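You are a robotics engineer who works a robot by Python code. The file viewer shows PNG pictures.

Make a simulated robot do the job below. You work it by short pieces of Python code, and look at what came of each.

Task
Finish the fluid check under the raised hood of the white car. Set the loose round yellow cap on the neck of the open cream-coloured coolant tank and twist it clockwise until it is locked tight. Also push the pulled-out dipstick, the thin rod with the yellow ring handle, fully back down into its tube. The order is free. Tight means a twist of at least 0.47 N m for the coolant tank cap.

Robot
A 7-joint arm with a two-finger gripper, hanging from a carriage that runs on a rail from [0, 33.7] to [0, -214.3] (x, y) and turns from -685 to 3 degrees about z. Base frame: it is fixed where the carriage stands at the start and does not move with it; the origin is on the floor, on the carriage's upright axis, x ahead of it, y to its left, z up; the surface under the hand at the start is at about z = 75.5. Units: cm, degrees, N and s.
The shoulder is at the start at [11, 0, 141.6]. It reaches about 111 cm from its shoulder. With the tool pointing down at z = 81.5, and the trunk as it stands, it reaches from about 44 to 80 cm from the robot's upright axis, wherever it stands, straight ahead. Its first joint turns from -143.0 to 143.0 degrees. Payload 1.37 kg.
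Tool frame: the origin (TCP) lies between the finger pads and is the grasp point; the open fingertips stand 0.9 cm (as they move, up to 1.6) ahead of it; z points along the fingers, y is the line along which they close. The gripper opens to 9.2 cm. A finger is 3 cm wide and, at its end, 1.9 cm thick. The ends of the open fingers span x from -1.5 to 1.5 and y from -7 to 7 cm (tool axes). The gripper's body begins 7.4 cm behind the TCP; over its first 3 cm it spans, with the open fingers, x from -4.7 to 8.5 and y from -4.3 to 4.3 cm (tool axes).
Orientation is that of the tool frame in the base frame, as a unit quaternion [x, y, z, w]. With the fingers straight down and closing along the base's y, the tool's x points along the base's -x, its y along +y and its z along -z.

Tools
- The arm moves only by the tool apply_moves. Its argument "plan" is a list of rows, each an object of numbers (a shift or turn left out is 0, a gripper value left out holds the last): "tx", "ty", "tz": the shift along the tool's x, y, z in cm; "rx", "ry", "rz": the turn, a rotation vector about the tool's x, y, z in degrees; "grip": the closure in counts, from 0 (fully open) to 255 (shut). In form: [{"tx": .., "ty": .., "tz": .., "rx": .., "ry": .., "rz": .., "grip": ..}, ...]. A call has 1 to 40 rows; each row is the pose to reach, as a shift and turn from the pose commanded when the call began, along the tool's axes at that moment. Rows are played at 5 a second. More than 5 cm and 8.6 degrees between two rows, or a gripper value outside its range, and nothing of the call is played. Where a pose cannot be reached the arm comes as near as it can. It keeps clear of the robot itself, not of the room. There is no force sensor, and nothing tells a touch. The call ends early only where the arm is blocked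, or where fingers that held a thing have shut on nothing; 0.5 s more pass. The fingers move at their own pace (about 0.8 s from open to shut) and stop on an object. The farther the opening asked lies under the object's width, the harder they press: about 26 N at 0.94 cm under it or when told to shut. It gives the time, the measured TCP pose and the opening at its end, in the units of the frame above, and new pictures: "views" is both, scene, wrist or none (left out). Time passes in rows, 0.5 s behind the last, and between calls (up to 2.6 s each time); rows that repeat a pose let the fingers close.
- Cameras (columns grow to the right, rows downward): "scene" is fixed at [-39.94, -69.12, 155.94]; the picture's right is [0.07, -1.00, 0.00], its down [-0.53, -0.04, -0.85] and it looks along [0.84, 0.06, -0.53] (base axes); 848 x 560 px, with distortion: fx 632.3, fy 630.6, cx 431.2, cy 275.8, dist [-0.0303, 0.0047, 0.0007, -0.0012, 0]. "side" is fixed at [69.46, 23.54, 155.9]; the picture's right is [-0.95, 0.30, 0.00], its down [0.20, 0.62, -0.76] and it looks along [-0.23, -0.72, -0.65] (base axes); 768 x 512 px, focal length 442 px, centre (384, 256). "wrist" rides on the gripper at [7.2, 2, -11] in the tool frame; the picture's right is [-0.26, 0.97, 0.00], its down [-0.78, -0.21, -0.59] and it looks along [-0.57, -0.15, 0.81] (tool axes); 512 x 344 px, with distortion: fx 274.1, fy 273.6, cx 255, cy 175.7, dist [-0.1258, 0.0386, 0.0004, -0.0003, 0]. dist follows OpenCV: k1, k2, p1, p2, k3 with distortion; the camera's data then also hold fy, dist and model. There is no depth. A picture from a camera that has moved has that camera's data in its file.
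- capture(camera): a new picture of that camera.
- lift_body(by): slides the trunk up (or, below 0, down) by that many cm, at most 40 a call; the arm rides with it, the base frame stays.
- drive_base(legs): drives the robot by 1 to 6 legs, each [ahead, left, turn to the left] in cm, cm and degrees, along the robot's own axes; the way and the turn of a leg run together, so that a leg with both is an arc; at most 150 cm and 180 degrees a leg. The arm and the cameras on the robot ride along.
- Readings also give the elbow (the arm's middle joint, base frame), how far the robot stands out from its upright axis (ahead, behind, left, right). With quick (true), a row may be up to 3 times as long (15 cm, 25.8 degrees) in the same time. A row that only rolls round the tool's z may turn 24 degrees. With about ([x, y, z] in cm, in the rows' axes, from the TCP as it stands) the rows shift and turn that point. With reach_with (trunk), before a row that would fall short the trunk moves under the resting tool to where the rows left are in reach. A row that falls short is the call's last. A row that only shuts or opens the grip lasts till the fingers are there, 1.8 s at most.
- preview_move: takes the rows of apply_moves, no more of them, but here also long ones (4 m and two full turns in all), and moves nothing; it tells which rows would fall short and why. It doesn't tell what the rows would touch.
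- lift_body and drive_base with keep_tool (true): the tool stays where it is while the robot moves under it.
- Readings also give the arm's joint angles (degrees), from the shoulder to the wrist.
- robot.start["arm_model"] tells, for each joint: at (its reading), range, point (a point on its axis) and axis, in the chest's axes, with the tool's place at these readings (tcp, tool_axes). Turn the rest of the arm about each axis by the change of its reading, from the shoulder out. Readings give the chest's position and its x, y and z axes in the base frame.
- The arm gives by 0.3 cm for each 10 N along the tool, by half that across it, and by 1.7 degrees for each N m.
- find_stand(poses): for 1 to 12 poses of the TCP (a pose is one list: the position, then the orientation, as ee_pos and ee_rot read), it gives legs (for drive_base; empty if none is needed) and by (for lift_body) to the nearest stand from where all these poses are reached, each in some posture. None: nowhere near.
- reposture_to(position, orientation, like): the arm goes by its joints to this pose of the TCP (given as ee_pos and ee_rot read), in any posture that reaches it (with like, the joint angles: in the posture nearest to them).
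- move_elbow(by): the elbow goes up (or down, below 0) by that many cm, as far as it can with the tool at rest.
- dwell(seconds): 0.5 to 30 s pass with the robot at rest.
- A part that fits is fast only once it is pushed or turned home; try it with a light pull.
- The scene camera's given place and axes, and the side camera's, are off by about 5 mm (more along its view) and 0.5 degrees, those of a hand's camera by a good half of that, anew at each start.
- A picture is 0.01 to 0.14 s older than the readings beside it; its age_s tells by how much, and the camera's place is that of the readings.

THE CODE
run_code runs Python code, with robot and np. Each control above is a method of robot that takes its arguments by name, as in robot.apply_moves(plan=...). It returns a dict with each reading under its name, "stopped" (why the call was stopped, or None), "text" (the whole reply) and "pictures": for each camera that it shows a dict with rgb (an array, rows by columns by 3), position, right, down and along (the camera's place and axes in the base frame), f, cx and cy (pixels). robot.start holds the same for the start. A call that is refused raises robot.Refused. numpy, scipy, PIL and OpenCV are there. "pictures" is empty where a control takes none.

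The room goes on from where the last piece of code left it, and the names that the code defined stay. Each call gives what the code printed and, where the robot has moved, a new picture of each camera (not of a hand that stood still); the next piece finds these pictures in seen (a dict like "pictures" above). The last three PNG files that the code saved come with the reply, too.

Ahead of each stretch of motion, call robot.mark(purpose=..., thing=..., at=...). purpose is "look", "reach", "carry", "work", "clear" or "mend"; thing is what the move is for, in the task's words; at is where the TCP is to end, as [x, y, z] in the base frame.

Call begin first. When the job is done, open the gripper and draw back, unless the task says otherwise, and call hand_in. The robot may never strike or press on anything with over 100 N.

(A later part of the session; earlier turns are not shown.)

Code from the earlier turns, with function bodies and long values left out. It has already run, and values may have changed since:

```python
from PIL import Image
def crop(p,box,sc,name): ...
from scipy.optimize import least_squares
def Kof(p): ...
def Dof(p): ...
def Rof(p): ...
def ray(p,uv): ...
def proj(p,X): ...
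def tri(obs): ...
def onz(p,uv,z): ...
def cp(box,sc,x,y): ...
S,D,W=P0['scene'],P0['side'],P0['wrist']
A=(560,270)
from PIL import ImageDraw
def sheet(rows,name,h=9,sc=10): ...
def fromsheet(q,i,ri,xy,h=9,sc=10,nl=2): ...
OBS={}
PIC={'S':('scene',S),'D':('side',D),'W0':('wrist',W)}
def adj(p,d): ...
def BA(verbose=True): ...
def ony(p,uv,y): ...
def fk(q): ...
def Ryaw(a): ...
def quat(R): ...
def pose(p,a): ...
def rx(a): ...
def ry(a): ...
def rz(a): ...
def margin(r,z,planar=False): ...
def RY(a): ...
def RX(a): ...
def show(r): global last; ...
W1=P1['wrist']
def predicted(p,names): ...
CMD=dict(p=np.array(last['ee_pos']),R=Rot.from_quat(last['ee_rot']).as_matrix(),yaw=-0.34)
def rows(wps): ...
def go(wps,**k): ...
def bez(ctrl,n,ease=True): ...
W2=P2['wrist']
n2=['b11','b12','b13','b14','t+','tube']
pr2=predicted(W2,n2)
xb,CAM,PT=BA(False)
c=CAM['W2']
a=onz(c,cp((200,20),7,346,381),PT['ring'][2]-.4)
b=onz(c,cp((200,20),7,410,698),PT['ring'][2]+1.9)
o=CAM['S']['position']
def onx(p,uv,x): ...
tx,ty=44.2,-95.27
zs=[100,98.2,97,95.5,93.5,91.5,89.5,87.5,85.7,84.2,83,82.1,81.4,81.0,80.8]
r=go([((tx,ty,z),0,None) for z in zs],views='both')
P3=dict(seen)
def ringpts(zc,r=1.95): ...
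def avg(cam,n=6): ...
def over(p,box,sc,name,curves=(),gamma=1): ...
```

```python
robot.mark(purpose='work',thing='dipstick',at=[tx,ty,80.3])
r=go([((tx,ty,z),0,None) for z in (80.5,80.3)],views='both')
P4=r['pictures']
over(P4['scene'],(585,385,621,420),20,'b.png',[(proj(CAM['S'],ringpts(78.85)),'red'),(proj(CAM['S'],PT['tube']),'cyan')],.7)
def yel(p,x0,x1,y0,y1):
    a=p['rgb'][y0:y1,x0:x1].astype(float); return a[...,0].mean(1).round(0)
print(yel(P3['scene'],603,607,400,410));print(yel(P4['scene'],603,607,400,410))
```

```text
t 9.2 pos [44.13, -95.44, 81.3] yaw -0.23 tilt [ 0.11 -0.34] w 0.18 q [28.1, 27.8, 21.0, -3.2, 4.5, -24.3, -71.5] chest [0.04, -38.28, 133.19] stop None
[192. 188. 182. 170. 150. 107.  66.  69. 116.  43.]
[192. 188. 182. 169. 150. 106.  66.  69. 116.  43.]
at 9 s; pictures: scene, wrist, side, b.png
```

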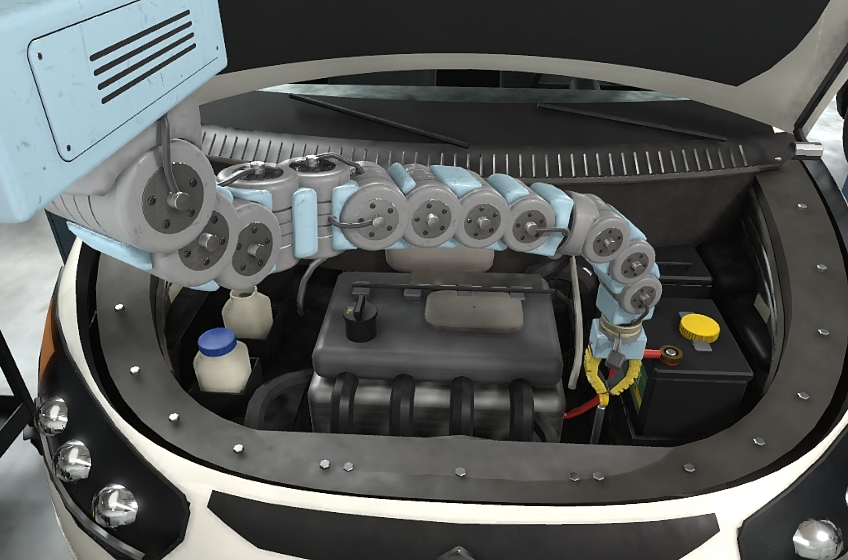

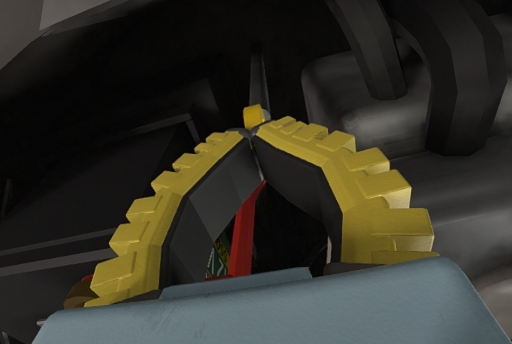

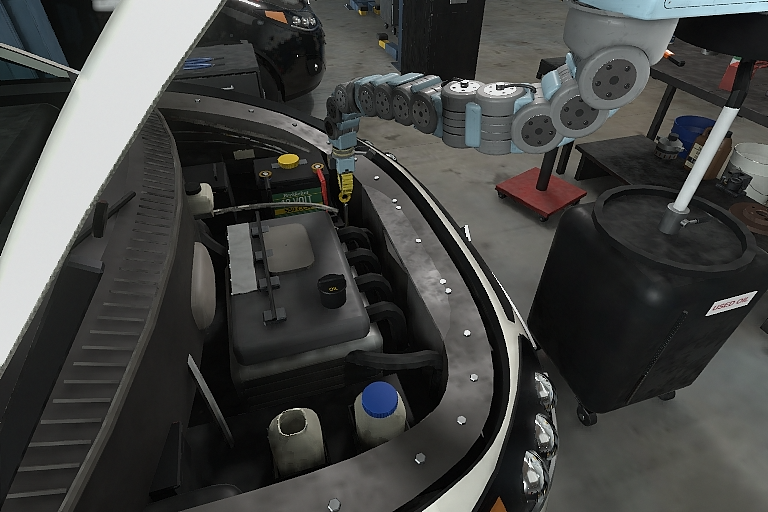

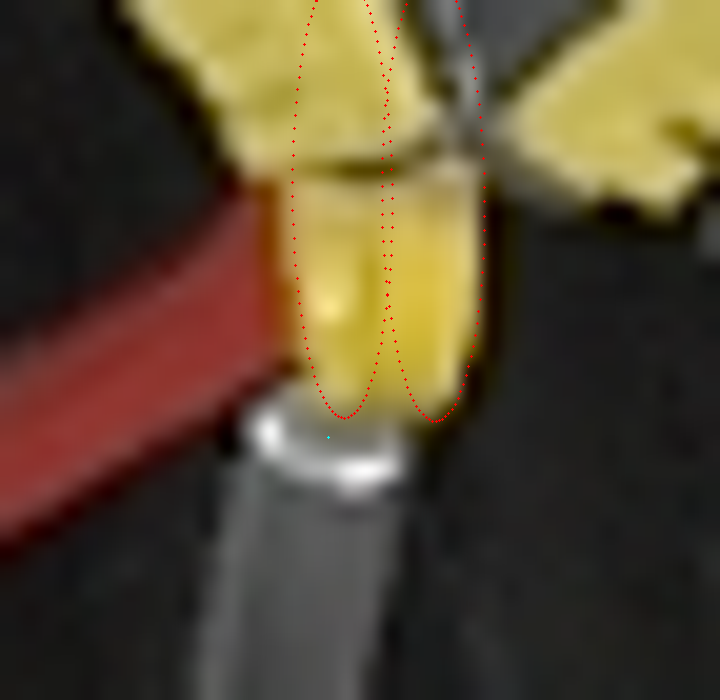

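```python
pp,e=bez([CMD['p'],(tx,ty,90),(46,-94.3,95),(55.5,-87.2,95)],8)
wp=[(p,0,255*(1-np.clip((t-.3)/.6,0,1))) for p,t in zip(pp,e)]
robot.mark(purpose='clear',thing='dipstick',at=[55.5,-87.2,95.0])
r=go(wp,views='wrist'); W5=r['pictures']['wrist']
assert r['stopped'] is None and abs(r['ee_pos'][2]-95)<1
robot.mark(purpose='reach',thing='yellow cap',at=[55.5,-115.8,95.0])
r=robot.drive_base(legs=[[0,-28.6,0]]); show(r)
crop(W5,(0,0,512,344),2,'a.png')
```

```text
t 11.4 pos [55.64, -87.11, 94.75] yaw -0.34 tilt [-0.23  0.23] w 9.19 q [2.8, 31.1, 29.9, -0.5, -2.8, -29.9, -62.6] chest [-0.04, -38.35, 133.27] stop None
t 13.6 pos [55.87, -115.89, 94.75] yaw -0.34 tilt [-0.23  0.12] w 9.19 q [2.8, 31.1, 29.9, -0.5, -2.7, -29.9, -62.7] chest [-0.11, -67.12, 133.27] stop None
at 14 s; pictures: scene, wrist, side, a.png
```

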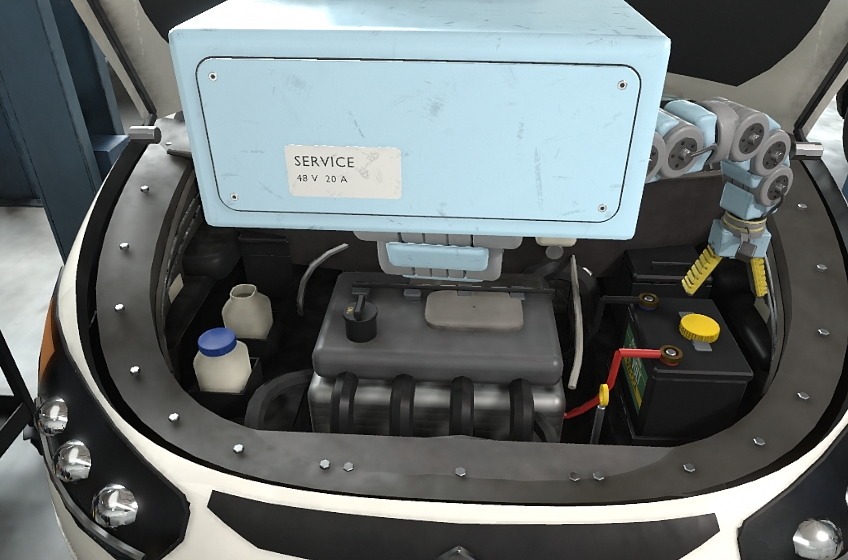

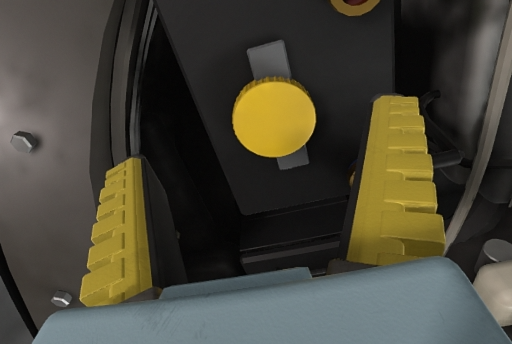

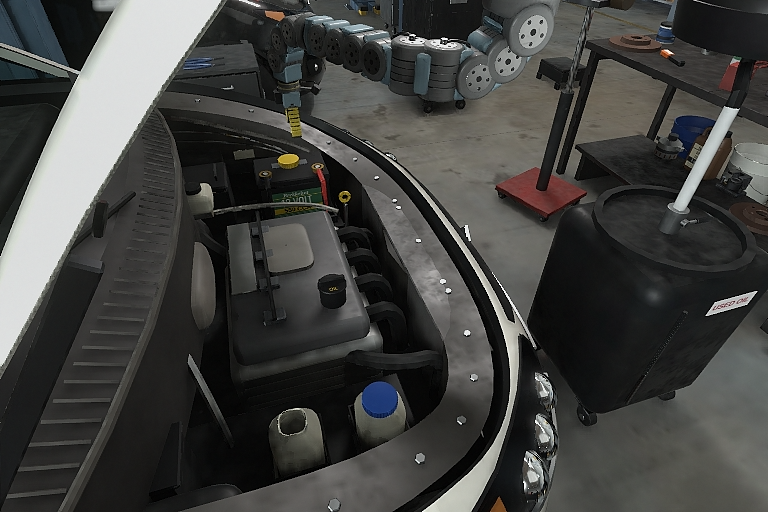

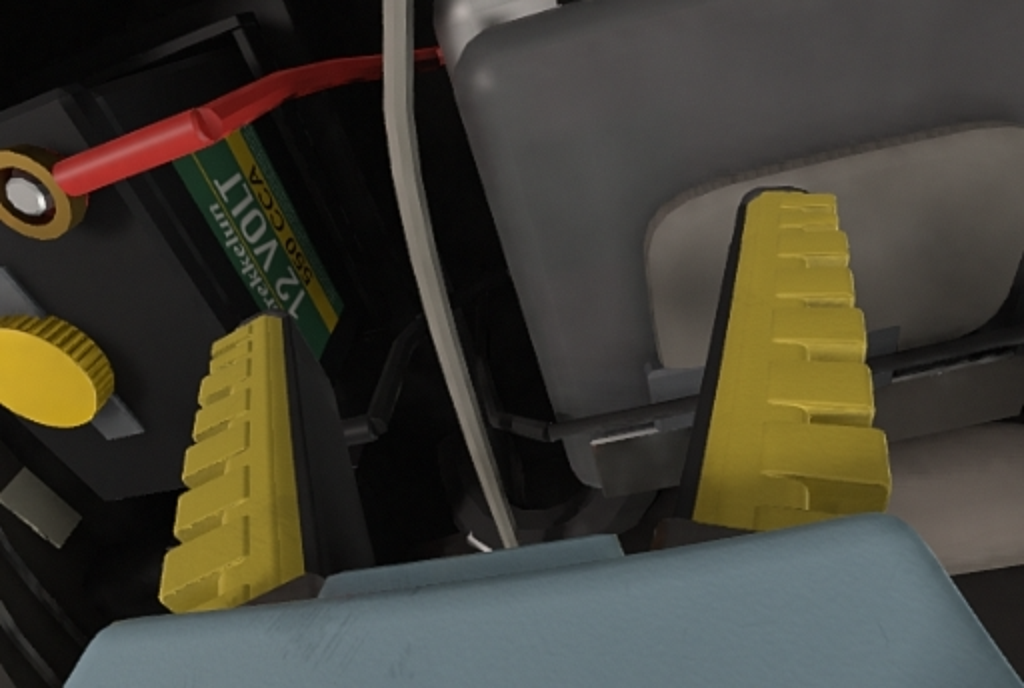

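```python
P6=dict(seen); W6=P6['wrist']
def circ(c,r,n=90):
    t=np.linspace(0,2*np.pi,n,endpoint=False); return np.array(c)+np.c_[r*np.cos(t),r*np.sin(t),0*t]
c6=adj(W6,xb[12:18]); c5=adj(W5,xb[12:18])
cc=PT['cap']
over(W6,(220,35,330,180),7,'a.png',[(proj(c6,circ(cc,3.6)),'red'),(proj(c6,circ(cc-[0,0,2],3.6)),'cyan')])
over(W5,(0,65,100,230),6,'b.png',[(proj(c5,circ(cc,3.6)),'red'),(proj(c5,circ(cc-[0,0,2],3.6)),'cyan'),(proj(c5,PT['t+']),'red')])
over(P6['scene'],(670,303,730,358),16,'c.png',[(proj(CAM['S'],circ(cc,3.6)),'red'),(proj(CAM['S'],circ(cc-[0,0,2],3.6)),'cyan')])
print(predicted(W6,['b13','b14']))
print(W5['position'],W6['position'])
```

```text
[(np.float64(18.491530777705634), np.float64(145.58018956993575)), (np.float64(57.617450153739355), np.float64(303.7642685088851))]
[ 48.53 -84.97 105.94] [  48.37 -113.95  105.77]
at 14 s; pictures: a.png, b.png, c.png
```

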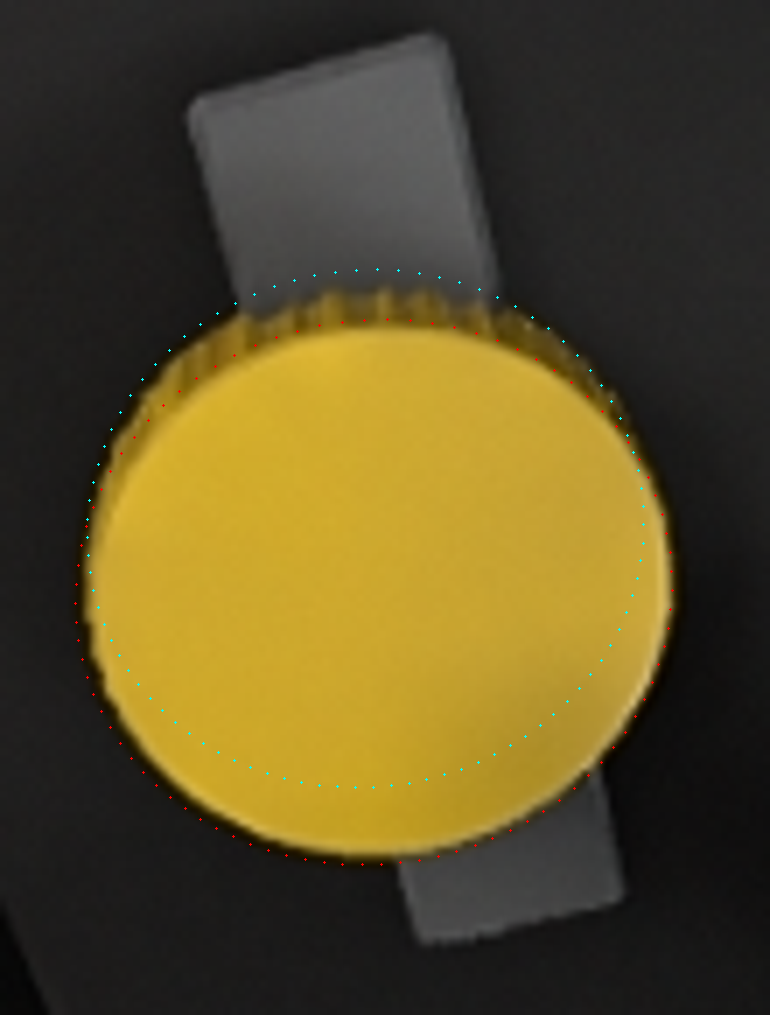

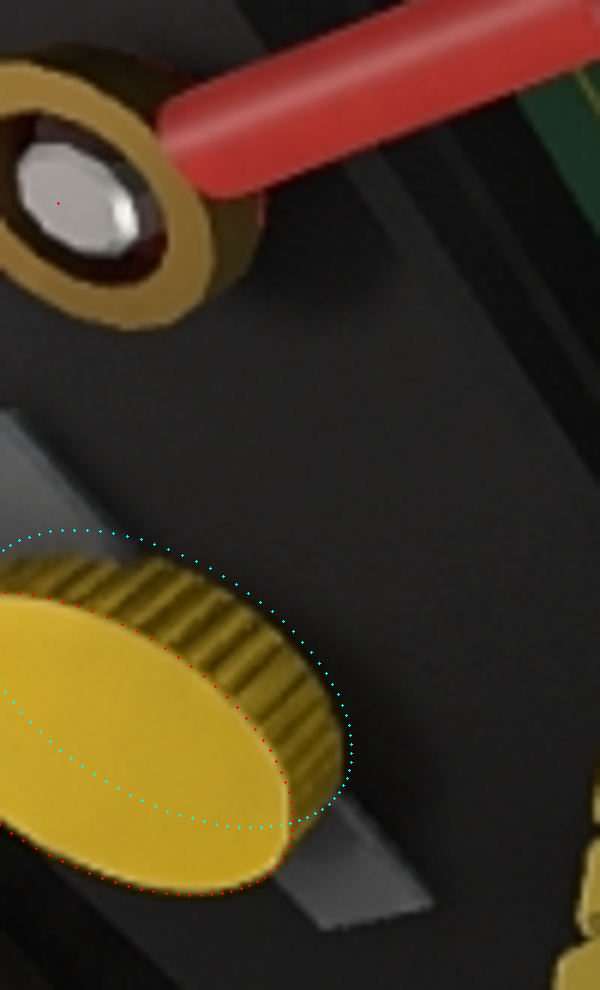

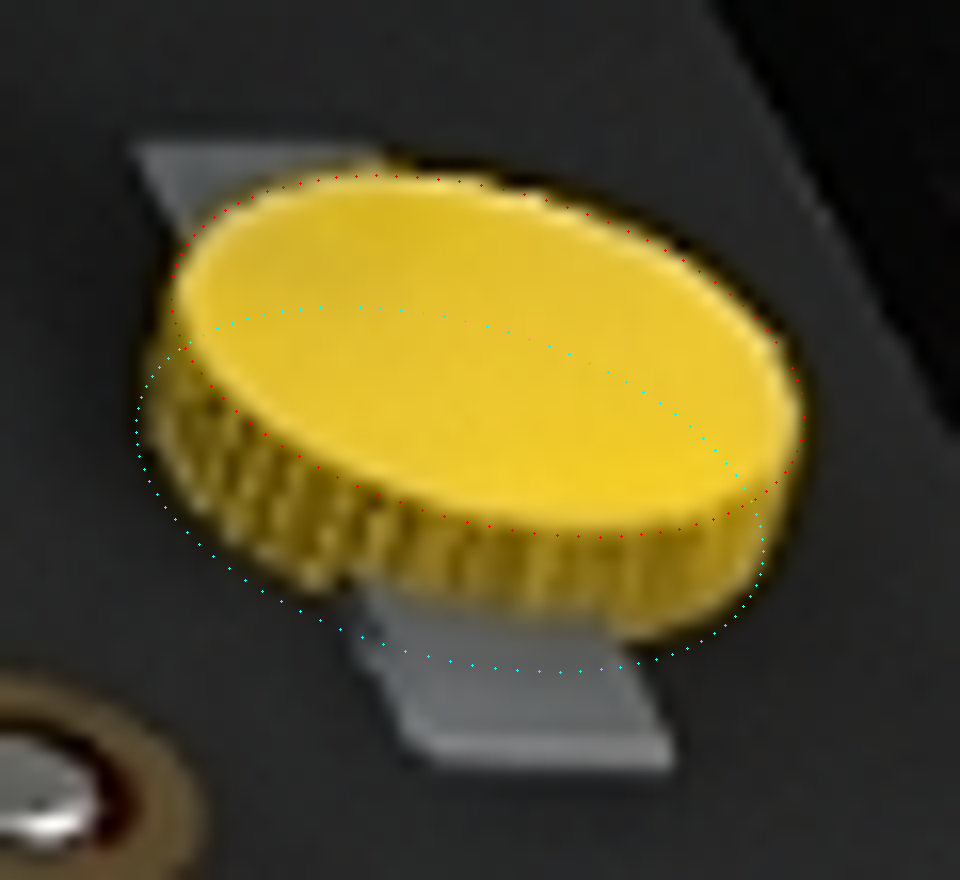

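```python
from scipy.ndimage import map_coordinates
def edgefit(p,cam,c,r,arc=None,w=2.5,chan=None,sign=-1,fitr=True,it=3,n=120,minG=8):
    # fit a level circle at height c[2] to the strongest radial edges
    g=p['rgb'].astype(float); g=g@np.array(chan if chan is not None else [.4,.5,.1]); c=np.array(c,float)
    for _ in range(it):
        ang=np.linspace(0,360,n,endpoint=False); a=proj(cam,circ(c,r,n)); tg=np.roll(a,-1,0)-np.roll(a,1,0); nn=np.c_[tg[:,1],-tg[:,0]]; nn/=np.linalg.norm(nn,axis=1,keepdims=True)
        if np.sum(nn*(a-a.mean(0)))<0: nn=-nn
        ss=np.arange(-w,w+.01,.1); E=[]
        for i in range(n):
            if arc is not None and not arc(ang[i]): continue
            q=a[i]+np.outer(ss,nn[i])
            if q.min()<1 or q[:,0].max()>g.shape[1]-2 or q[:,1].max()>g.shape[0]-2: continue
            v=map_coordinates(g[max(0,int(a[i,1])-12):int(a[i,1])+13,max(0,int(a[i,0])-12):int(a[i,0])+13],[q[:,1]-max(0,int(a[i,1])-12),q[:,0]-max(0,int(a[i,0])-12)],order=3,mode='nearest'); dv=sign*np.gradient(v,.1); k=dv.argmax()
            if dv[k]>minG and 0<k<len(ss)-1: E.append(q[k])
        X=np.array([onz(cam,e,c[2]) for e in E])
        o=least_squares(lambda x:np.hypot(X[:,0]-x[0],X[:,1]-x[1])-(x[2] if fitr else r),[c[0],c[1],r],loss='soft_l1',f_scale=.03)
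        c[:2]=o.x[:2]; r=o.x[2] if fitr else r
    return c,r,float(np.median(np.abs(o.fun))),np.array(E)
PIC['W5']=('wrist',W5);PIC['W6']=('wrist',W6)
OBS['cap']=[]
for k,p,cam in (('S',S,CAM['S']),('D',D,CAM['D']),('W1',W1,CAM['W1']),('W5',W5,c5),('W6',W6,c6)):
    c_,r_,e_,E_=edgefit(p,cam,cc,3.53,w=2); print(k,c_.round(2),round(r_,2),round(e_,3),len(E_)); OBS['cap'].append((k,tuple(proj(cam,c_)[0]),.25 if k!='W5' else .6))
OBS['t+'].append(('W5',cp((0,65),6,73,200),.5))
OBS['s1']=[('W6',cp((220,35),7,421,946),.6),('W5',cp((0,65),6,324,931),.6)]
OBS['s2']=[('W6',cp((220,35),7,626,898),.6),('W5',cp((0,65),6,430,906),.8),('S',cp((670,303),16,130,143),.5)]
xb,CAM,PT=BA(False); print(xb[:48].reshape(-1,6).round(2)); print({k:PT[k].round(2) for k in ('ring','tube','cap','neck')})
print(onz(CAM['W6'],OBS['cap'][-1][1],PT['cap'][2]),CAM['W6']['position'])
over(W6,(0,120,100,320),6,'a.png',[(proj(CAM['W6'],[PT['b13'],PT['b14']]),'red')])
print('battery corner',tri([(CAM['W6'],(243,214)),(CAM['W5'],(51.5,249)),(CAM['S'],cp(A,5,759,146))]))
```

```text
S [  58.81 -115.33   84.27] 3.53 0.03 119
D [  58.77 -115.54   84.27] 3.58 0.056 120
W1 [  58.8  -115.32   84.27] 3.53 0.034 120
W5 [  58.71 -115.21   84.27] 3.52 0.02 78
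W6 [  58.69 -115.21   84.27] 3.5 0.012 118
[[ 0.01 -0.06 -0.37  0.2  -0.73 -0.39]
 [ 0.3  -0.13 -0.44 -0.3  -0.28  0.38]
 [-0.    0.03  0.41  0.08  0.14 -0.09]
 [-0.01  0.01  0.01  0.02  0.03 -0.01]
 [-0.01 -0.   -0.    0.    0.01  0.02]
 [ 0.07 -0.03  0.01 -0.02 -0.05 -0.03]
 [-0.02  0.   -0.01 -0.    0.01  0.01]
 [-0.01  0.02  0.    0.01  0.01  0.  ]]
{'ring': array([ 44.2 , -95.26,  93.75]), 'tube': array([ 44.18, -95.15,  75.83]), 'cap': array([  58.7 , -115.21,   84.22]), 'neck': array([ 72.09, -21.9 ,  79.43])}
[  58.69635652 -115.20136043   84.22400461] [  48.63853515 -114.03588069  105.4689971 ]
battery corner (array([  69.95, -121.38,   82.49]), [0.06, 0.1, 0.11])
at 14 s; pictures: a.png
```

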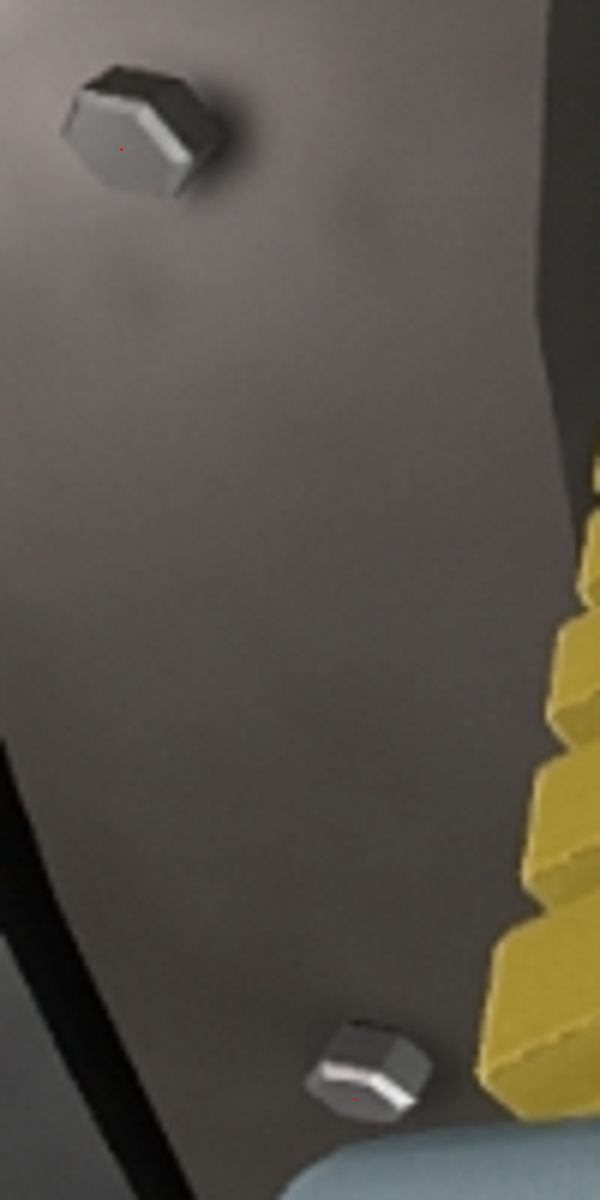

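```python
OBS['b13'].append(('W6',cp((0,120),6,122,150),.5));OBS['b14'].append(('W6',cp((0,120),6,356,1100),.5))
CMD.update(p=np.array([55.68,-115.93,94.82]),R=Ryaw(-.25),yaw=-.25)
gp=(58.7,-115.2,84.25)
pp,e=bez([CMD['p'],(58.7,-115.2,92),(58.7,-115.2,90),gp],7)
robot.mark(purpose='reach',thing='yellow cap',at=list(gp))
r=go([(p,-.25,None) for p in pp],views='both'); P7=r['pictures']; W7=P7['wrist']
c7=adj(W7,xb[12:18]); f7=edgefit(W7,c7,PT['cap'],3.51,w=6); print(f7[:3],W7['position'])
over(W7,(60,60,460,330),3,'a.png',[(proj(c7,circ(PT['cap'],3.51)),'red'),(f7[3],'cyan')])
over(P7['scene'],(650,280,760,370),9,'b.png')
```

```text
t 15.6 pos [58.86, -115.22, 84.29] yaw -0.34 tilt [-0.23  0.12] w 9.19 q [15.9, 27.8, 19.3, -1.5, 4.3, -26.3, -55.4] chest [0.14, -67.08, 133.27] stop None
(array([  58.63015605, -115.16025285,   84.22400461]), np.float64(3.5273836822793556), 0.013227969795388983) [  51.49 -113.28   95.39]
at 16 s; pictures: scene, wrist, side, a.png, b.png
```

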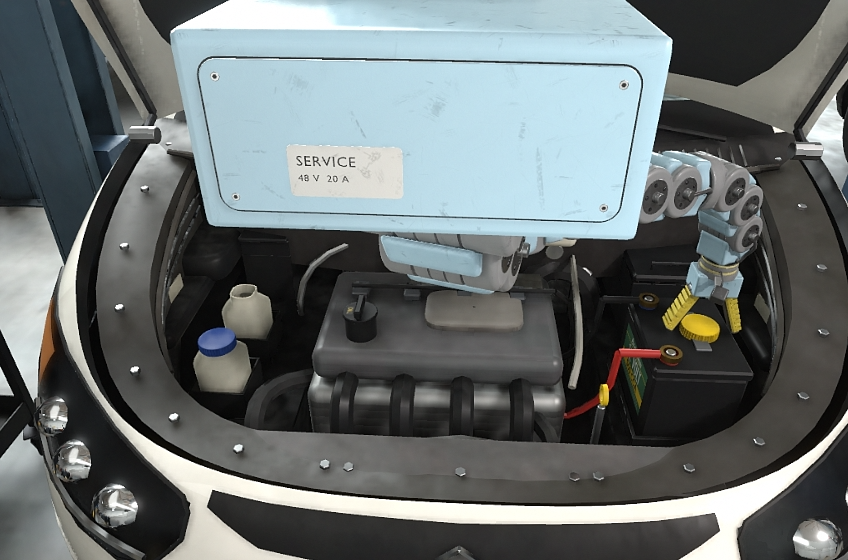

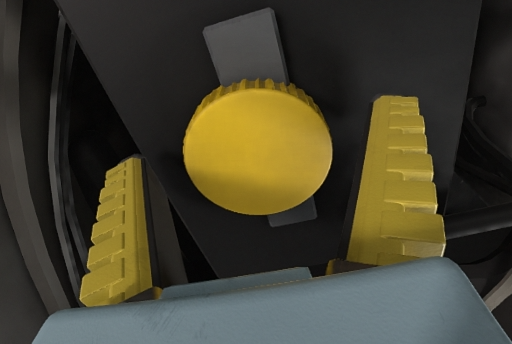

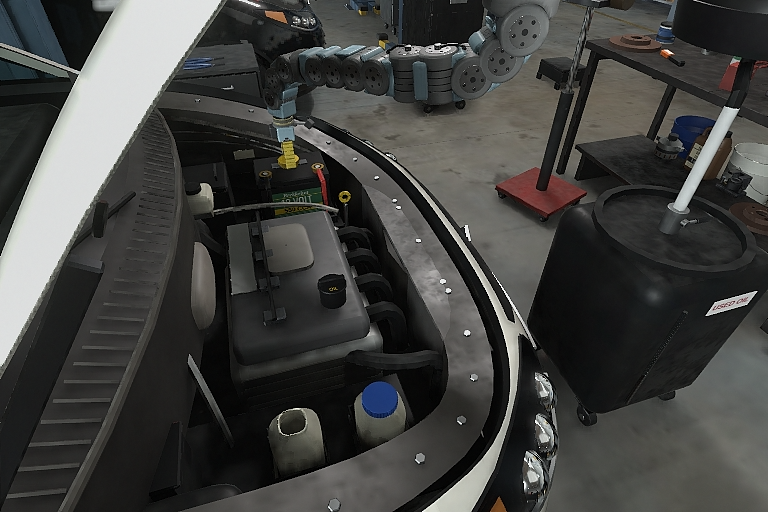

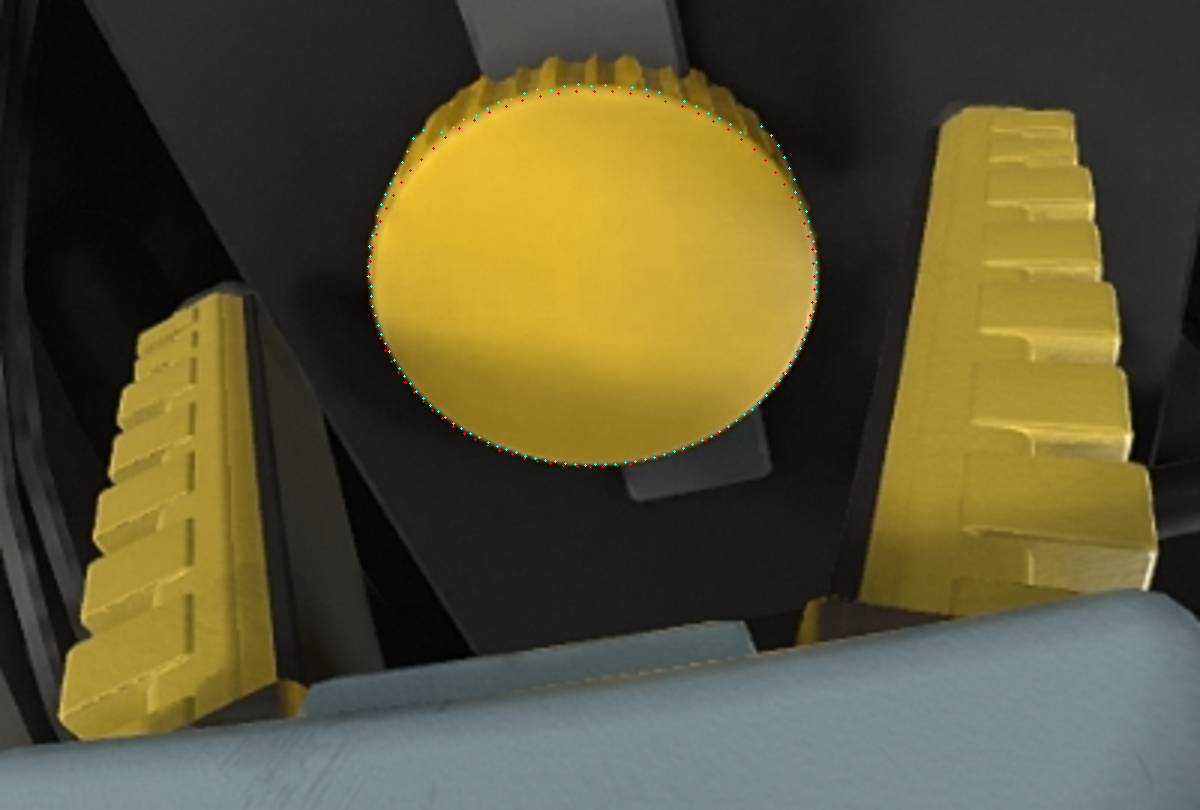

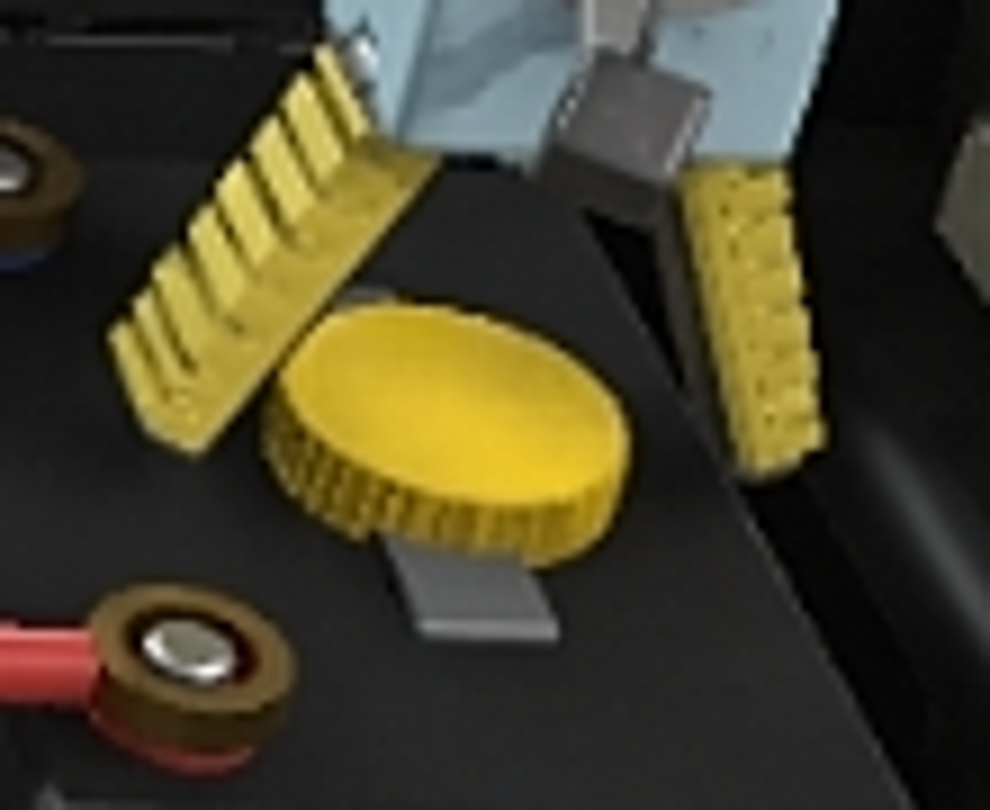

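```python
robot.mark(purpose='reach',thing='yellow cap',at=list(gp))
r=go([(gp,-.25,255)],views='both'); P8=r['pictures']; W8=P8['wrist']
c8=adj(W8,xb[12:18]); f8=edgefit(W8,c8,PT['cap'],3.51,w=6); print(f8[:3],W8['position'])
over(W8,(60,60,460,330),3,'a.png',[(proj(c7,circ(f7[0],3.51)),'red'),(f8[3],'cyan')])
over(P8['scene'],(650,280,760,370),9,'b.png')
```

```text
t 16.7 pos [58.86, -115.21, 84.28] yaw -0.34 tilt [-0.23  0.12] w 6.64 q [15.9, 27.8, 19.4, -1.5, 4.4, -26.3, -55.5] chest [0.15, -67.08, 133.27] stop None
(array([  58.64940981, -115.16086233,   84.22400461]), np.float64(3.522529260509843), 0.014438337903337484) [  51.49 -113.27   95.38]
at 17 s; pictures: scene, wrist, side, a.png, b.png
```

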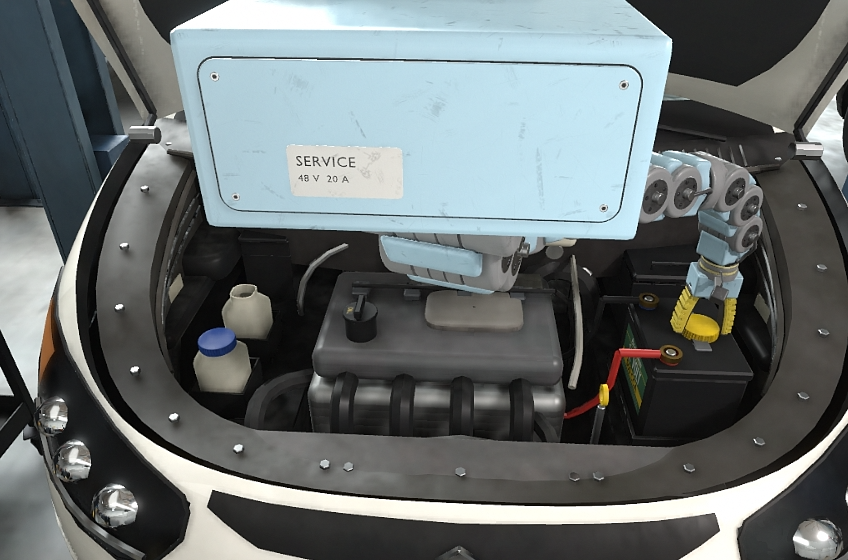

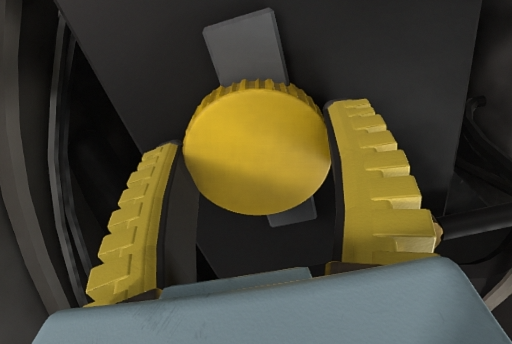

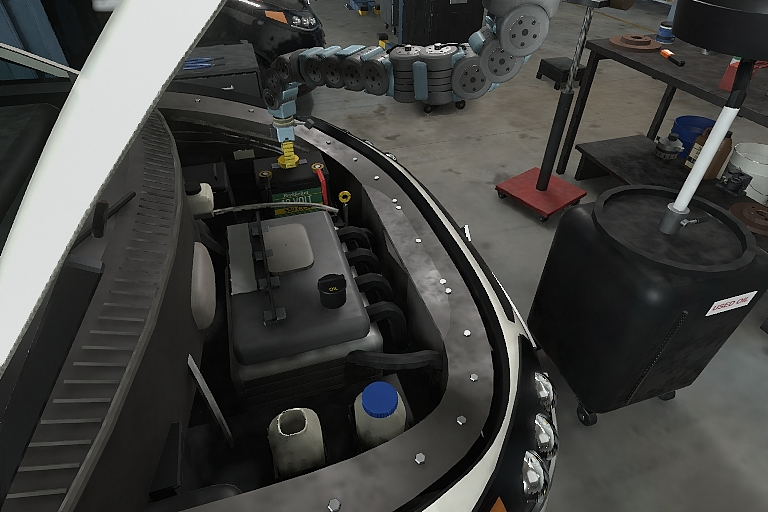

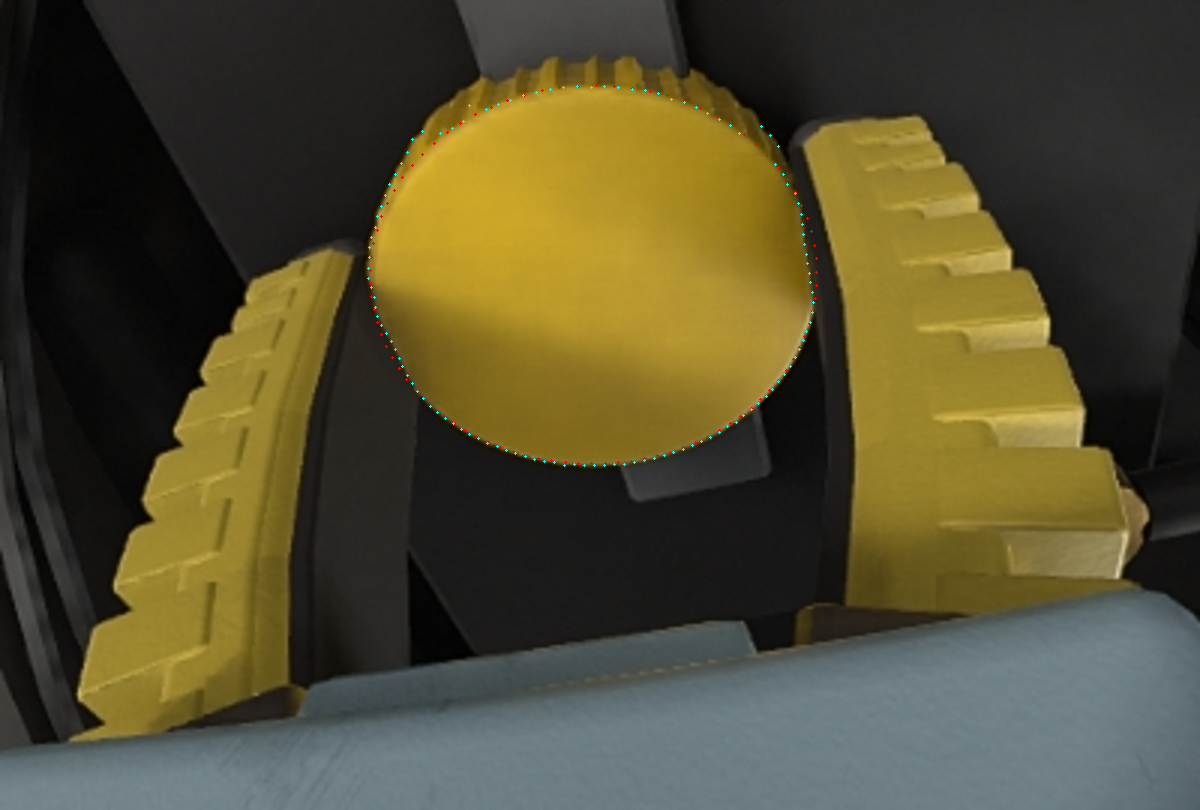

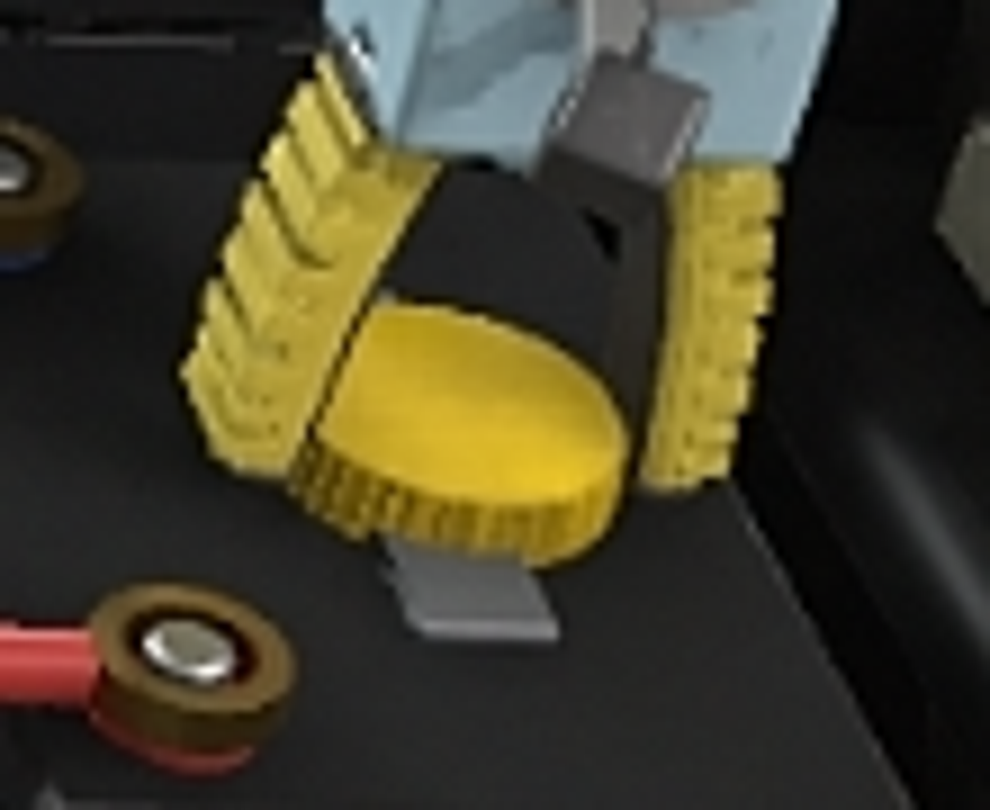

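```python
PIC['W7']=('wrist',W7)
f7=edgefit(W7,c7,f7[0],3.51,w=1.5); OBS['cap'].append(('W7',tuple(proj(c7,f7[0])[0]),.3))
OBS['s1'].append(('W7',cp((60,60),3,634,502),.8));OBS['s2'].append(('W7',cp((60,60),3,774,474),.8))
pp,e=bez([CMD['p'],(58.7,-115.2,96),(66,-107,98.5),(73.2,-92.9,98.5)],11)
wp=[(p,-.25+max(0,i-0)*7.4,None) for i,p in enumerate(pp)]
print([round(float(np.hypot(p[0]-11,p[1]+67.1)),1) for p in pp])
pv=robot.preview_move(plan=rows(wp))['text']; print(pv); assert 'every row' in pv
robot.mark(purpose='carry',thing='yellow cap',at=[73.2,-20.2,98.5])
r=go(wp,views='both'); P9=r['pictures']
assert r['stopped'] is None and r['grip_width']>6.3
r=robot.drive_base(legs=[[0,72.7,0]]); show(r)
```

```text
[67.7, 67.7, 67.6, 67.4, 67.2, 67.0, 66.9, 67.0, 67.1, 67.2, 67.3]
every row is in reach
t 19.4 pos [73.13, -92.93, 98.41] yaw 73.65 tilt [-0.14  0.18] w 6.64 q [-19.0, 32.3, 27.7, -0.2, -5.8, -30.9, -110.5] chest [0.02, -67.25, 133.46] stop None
t 23.7 pos [73.05, -20.52, 98.32] yaw 73.17 tilt [-0.14  0.18] w 6.64 q [-19.0, 32.3, 27.7, -0.2, -5.7, -30.9, -110.4] chest [0.07, 5.67, 133.45] stop None
at 24 s; pictures: scene, wrist, side
```

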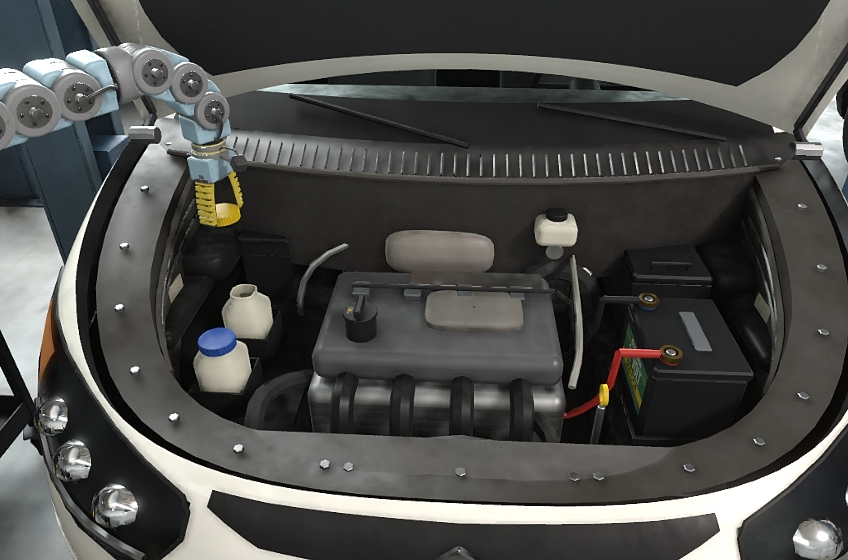

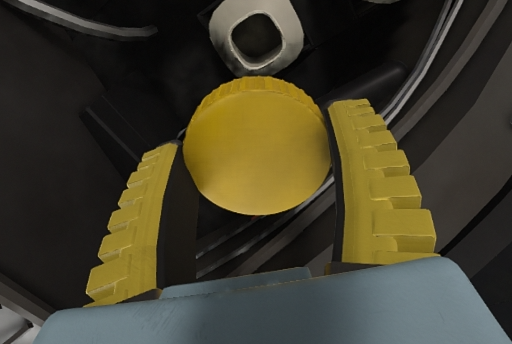

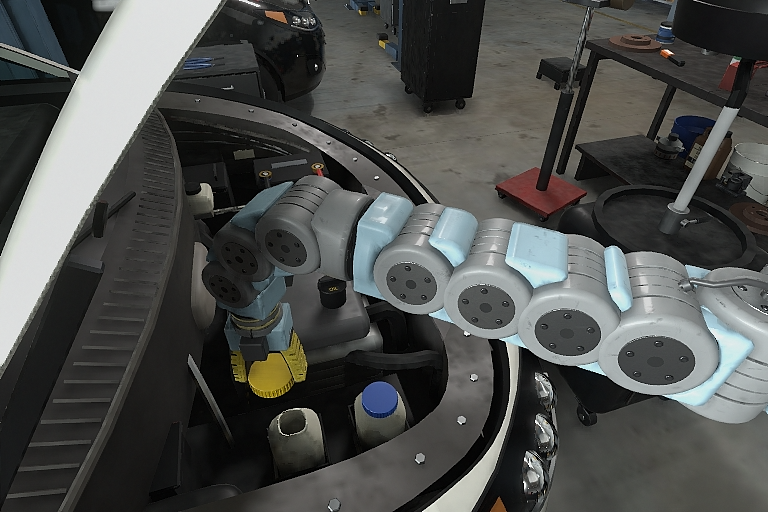

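```python
P10=dict(seen); W10=P10['wrist']
xb,CAM,PT=BA(False); print(xb[:18].reshape(-1,6).round(2),PT['neck'],PT['cap'])
c10=adj(W10,xb[12:18]); print(W10['position'],W10['right'],W10['along'])
over(W10,(195,0,320,110),8,'a.png',[(proj(c10,circ(PT['neck'],2.75)),'red'),(proj(c10,PT['neck']),'red')])
tc=np.array(last['ee_pos'])
over(P10['scene'],(185,175,260,240),14,'b.png',[(proj(CAM['S'],circ(tc,3.52)),'red')])
over(P10['side'],(225,335,320,445),9,'c.png',[(proj(CAM['D'],circ(tc,3.52)),'red'),(proj(CAM['D'],circ(PT['neck'],2.75)),'red')])
```

```text
[[ 0.02 -0.06 -0.36  0.21 -0.72 -0.4 ]
 [ 0.3  -0.14 -0.43 -0.29 -0.29  0.39]
 [ 0.    0.03  0.41  0.05  0.13 -0.1 ]] [ 72.06915133 -21.88632241  79.43355648] [  58.67162889 -115.17570697   84.20526167]
[ 68.97 -26.91 109.55] [-0.8486  0.529  -0.0048] [ 0.3154  0.4986 -0.8074]
at 24 s; pictures: a.png, b.png, c.png
```

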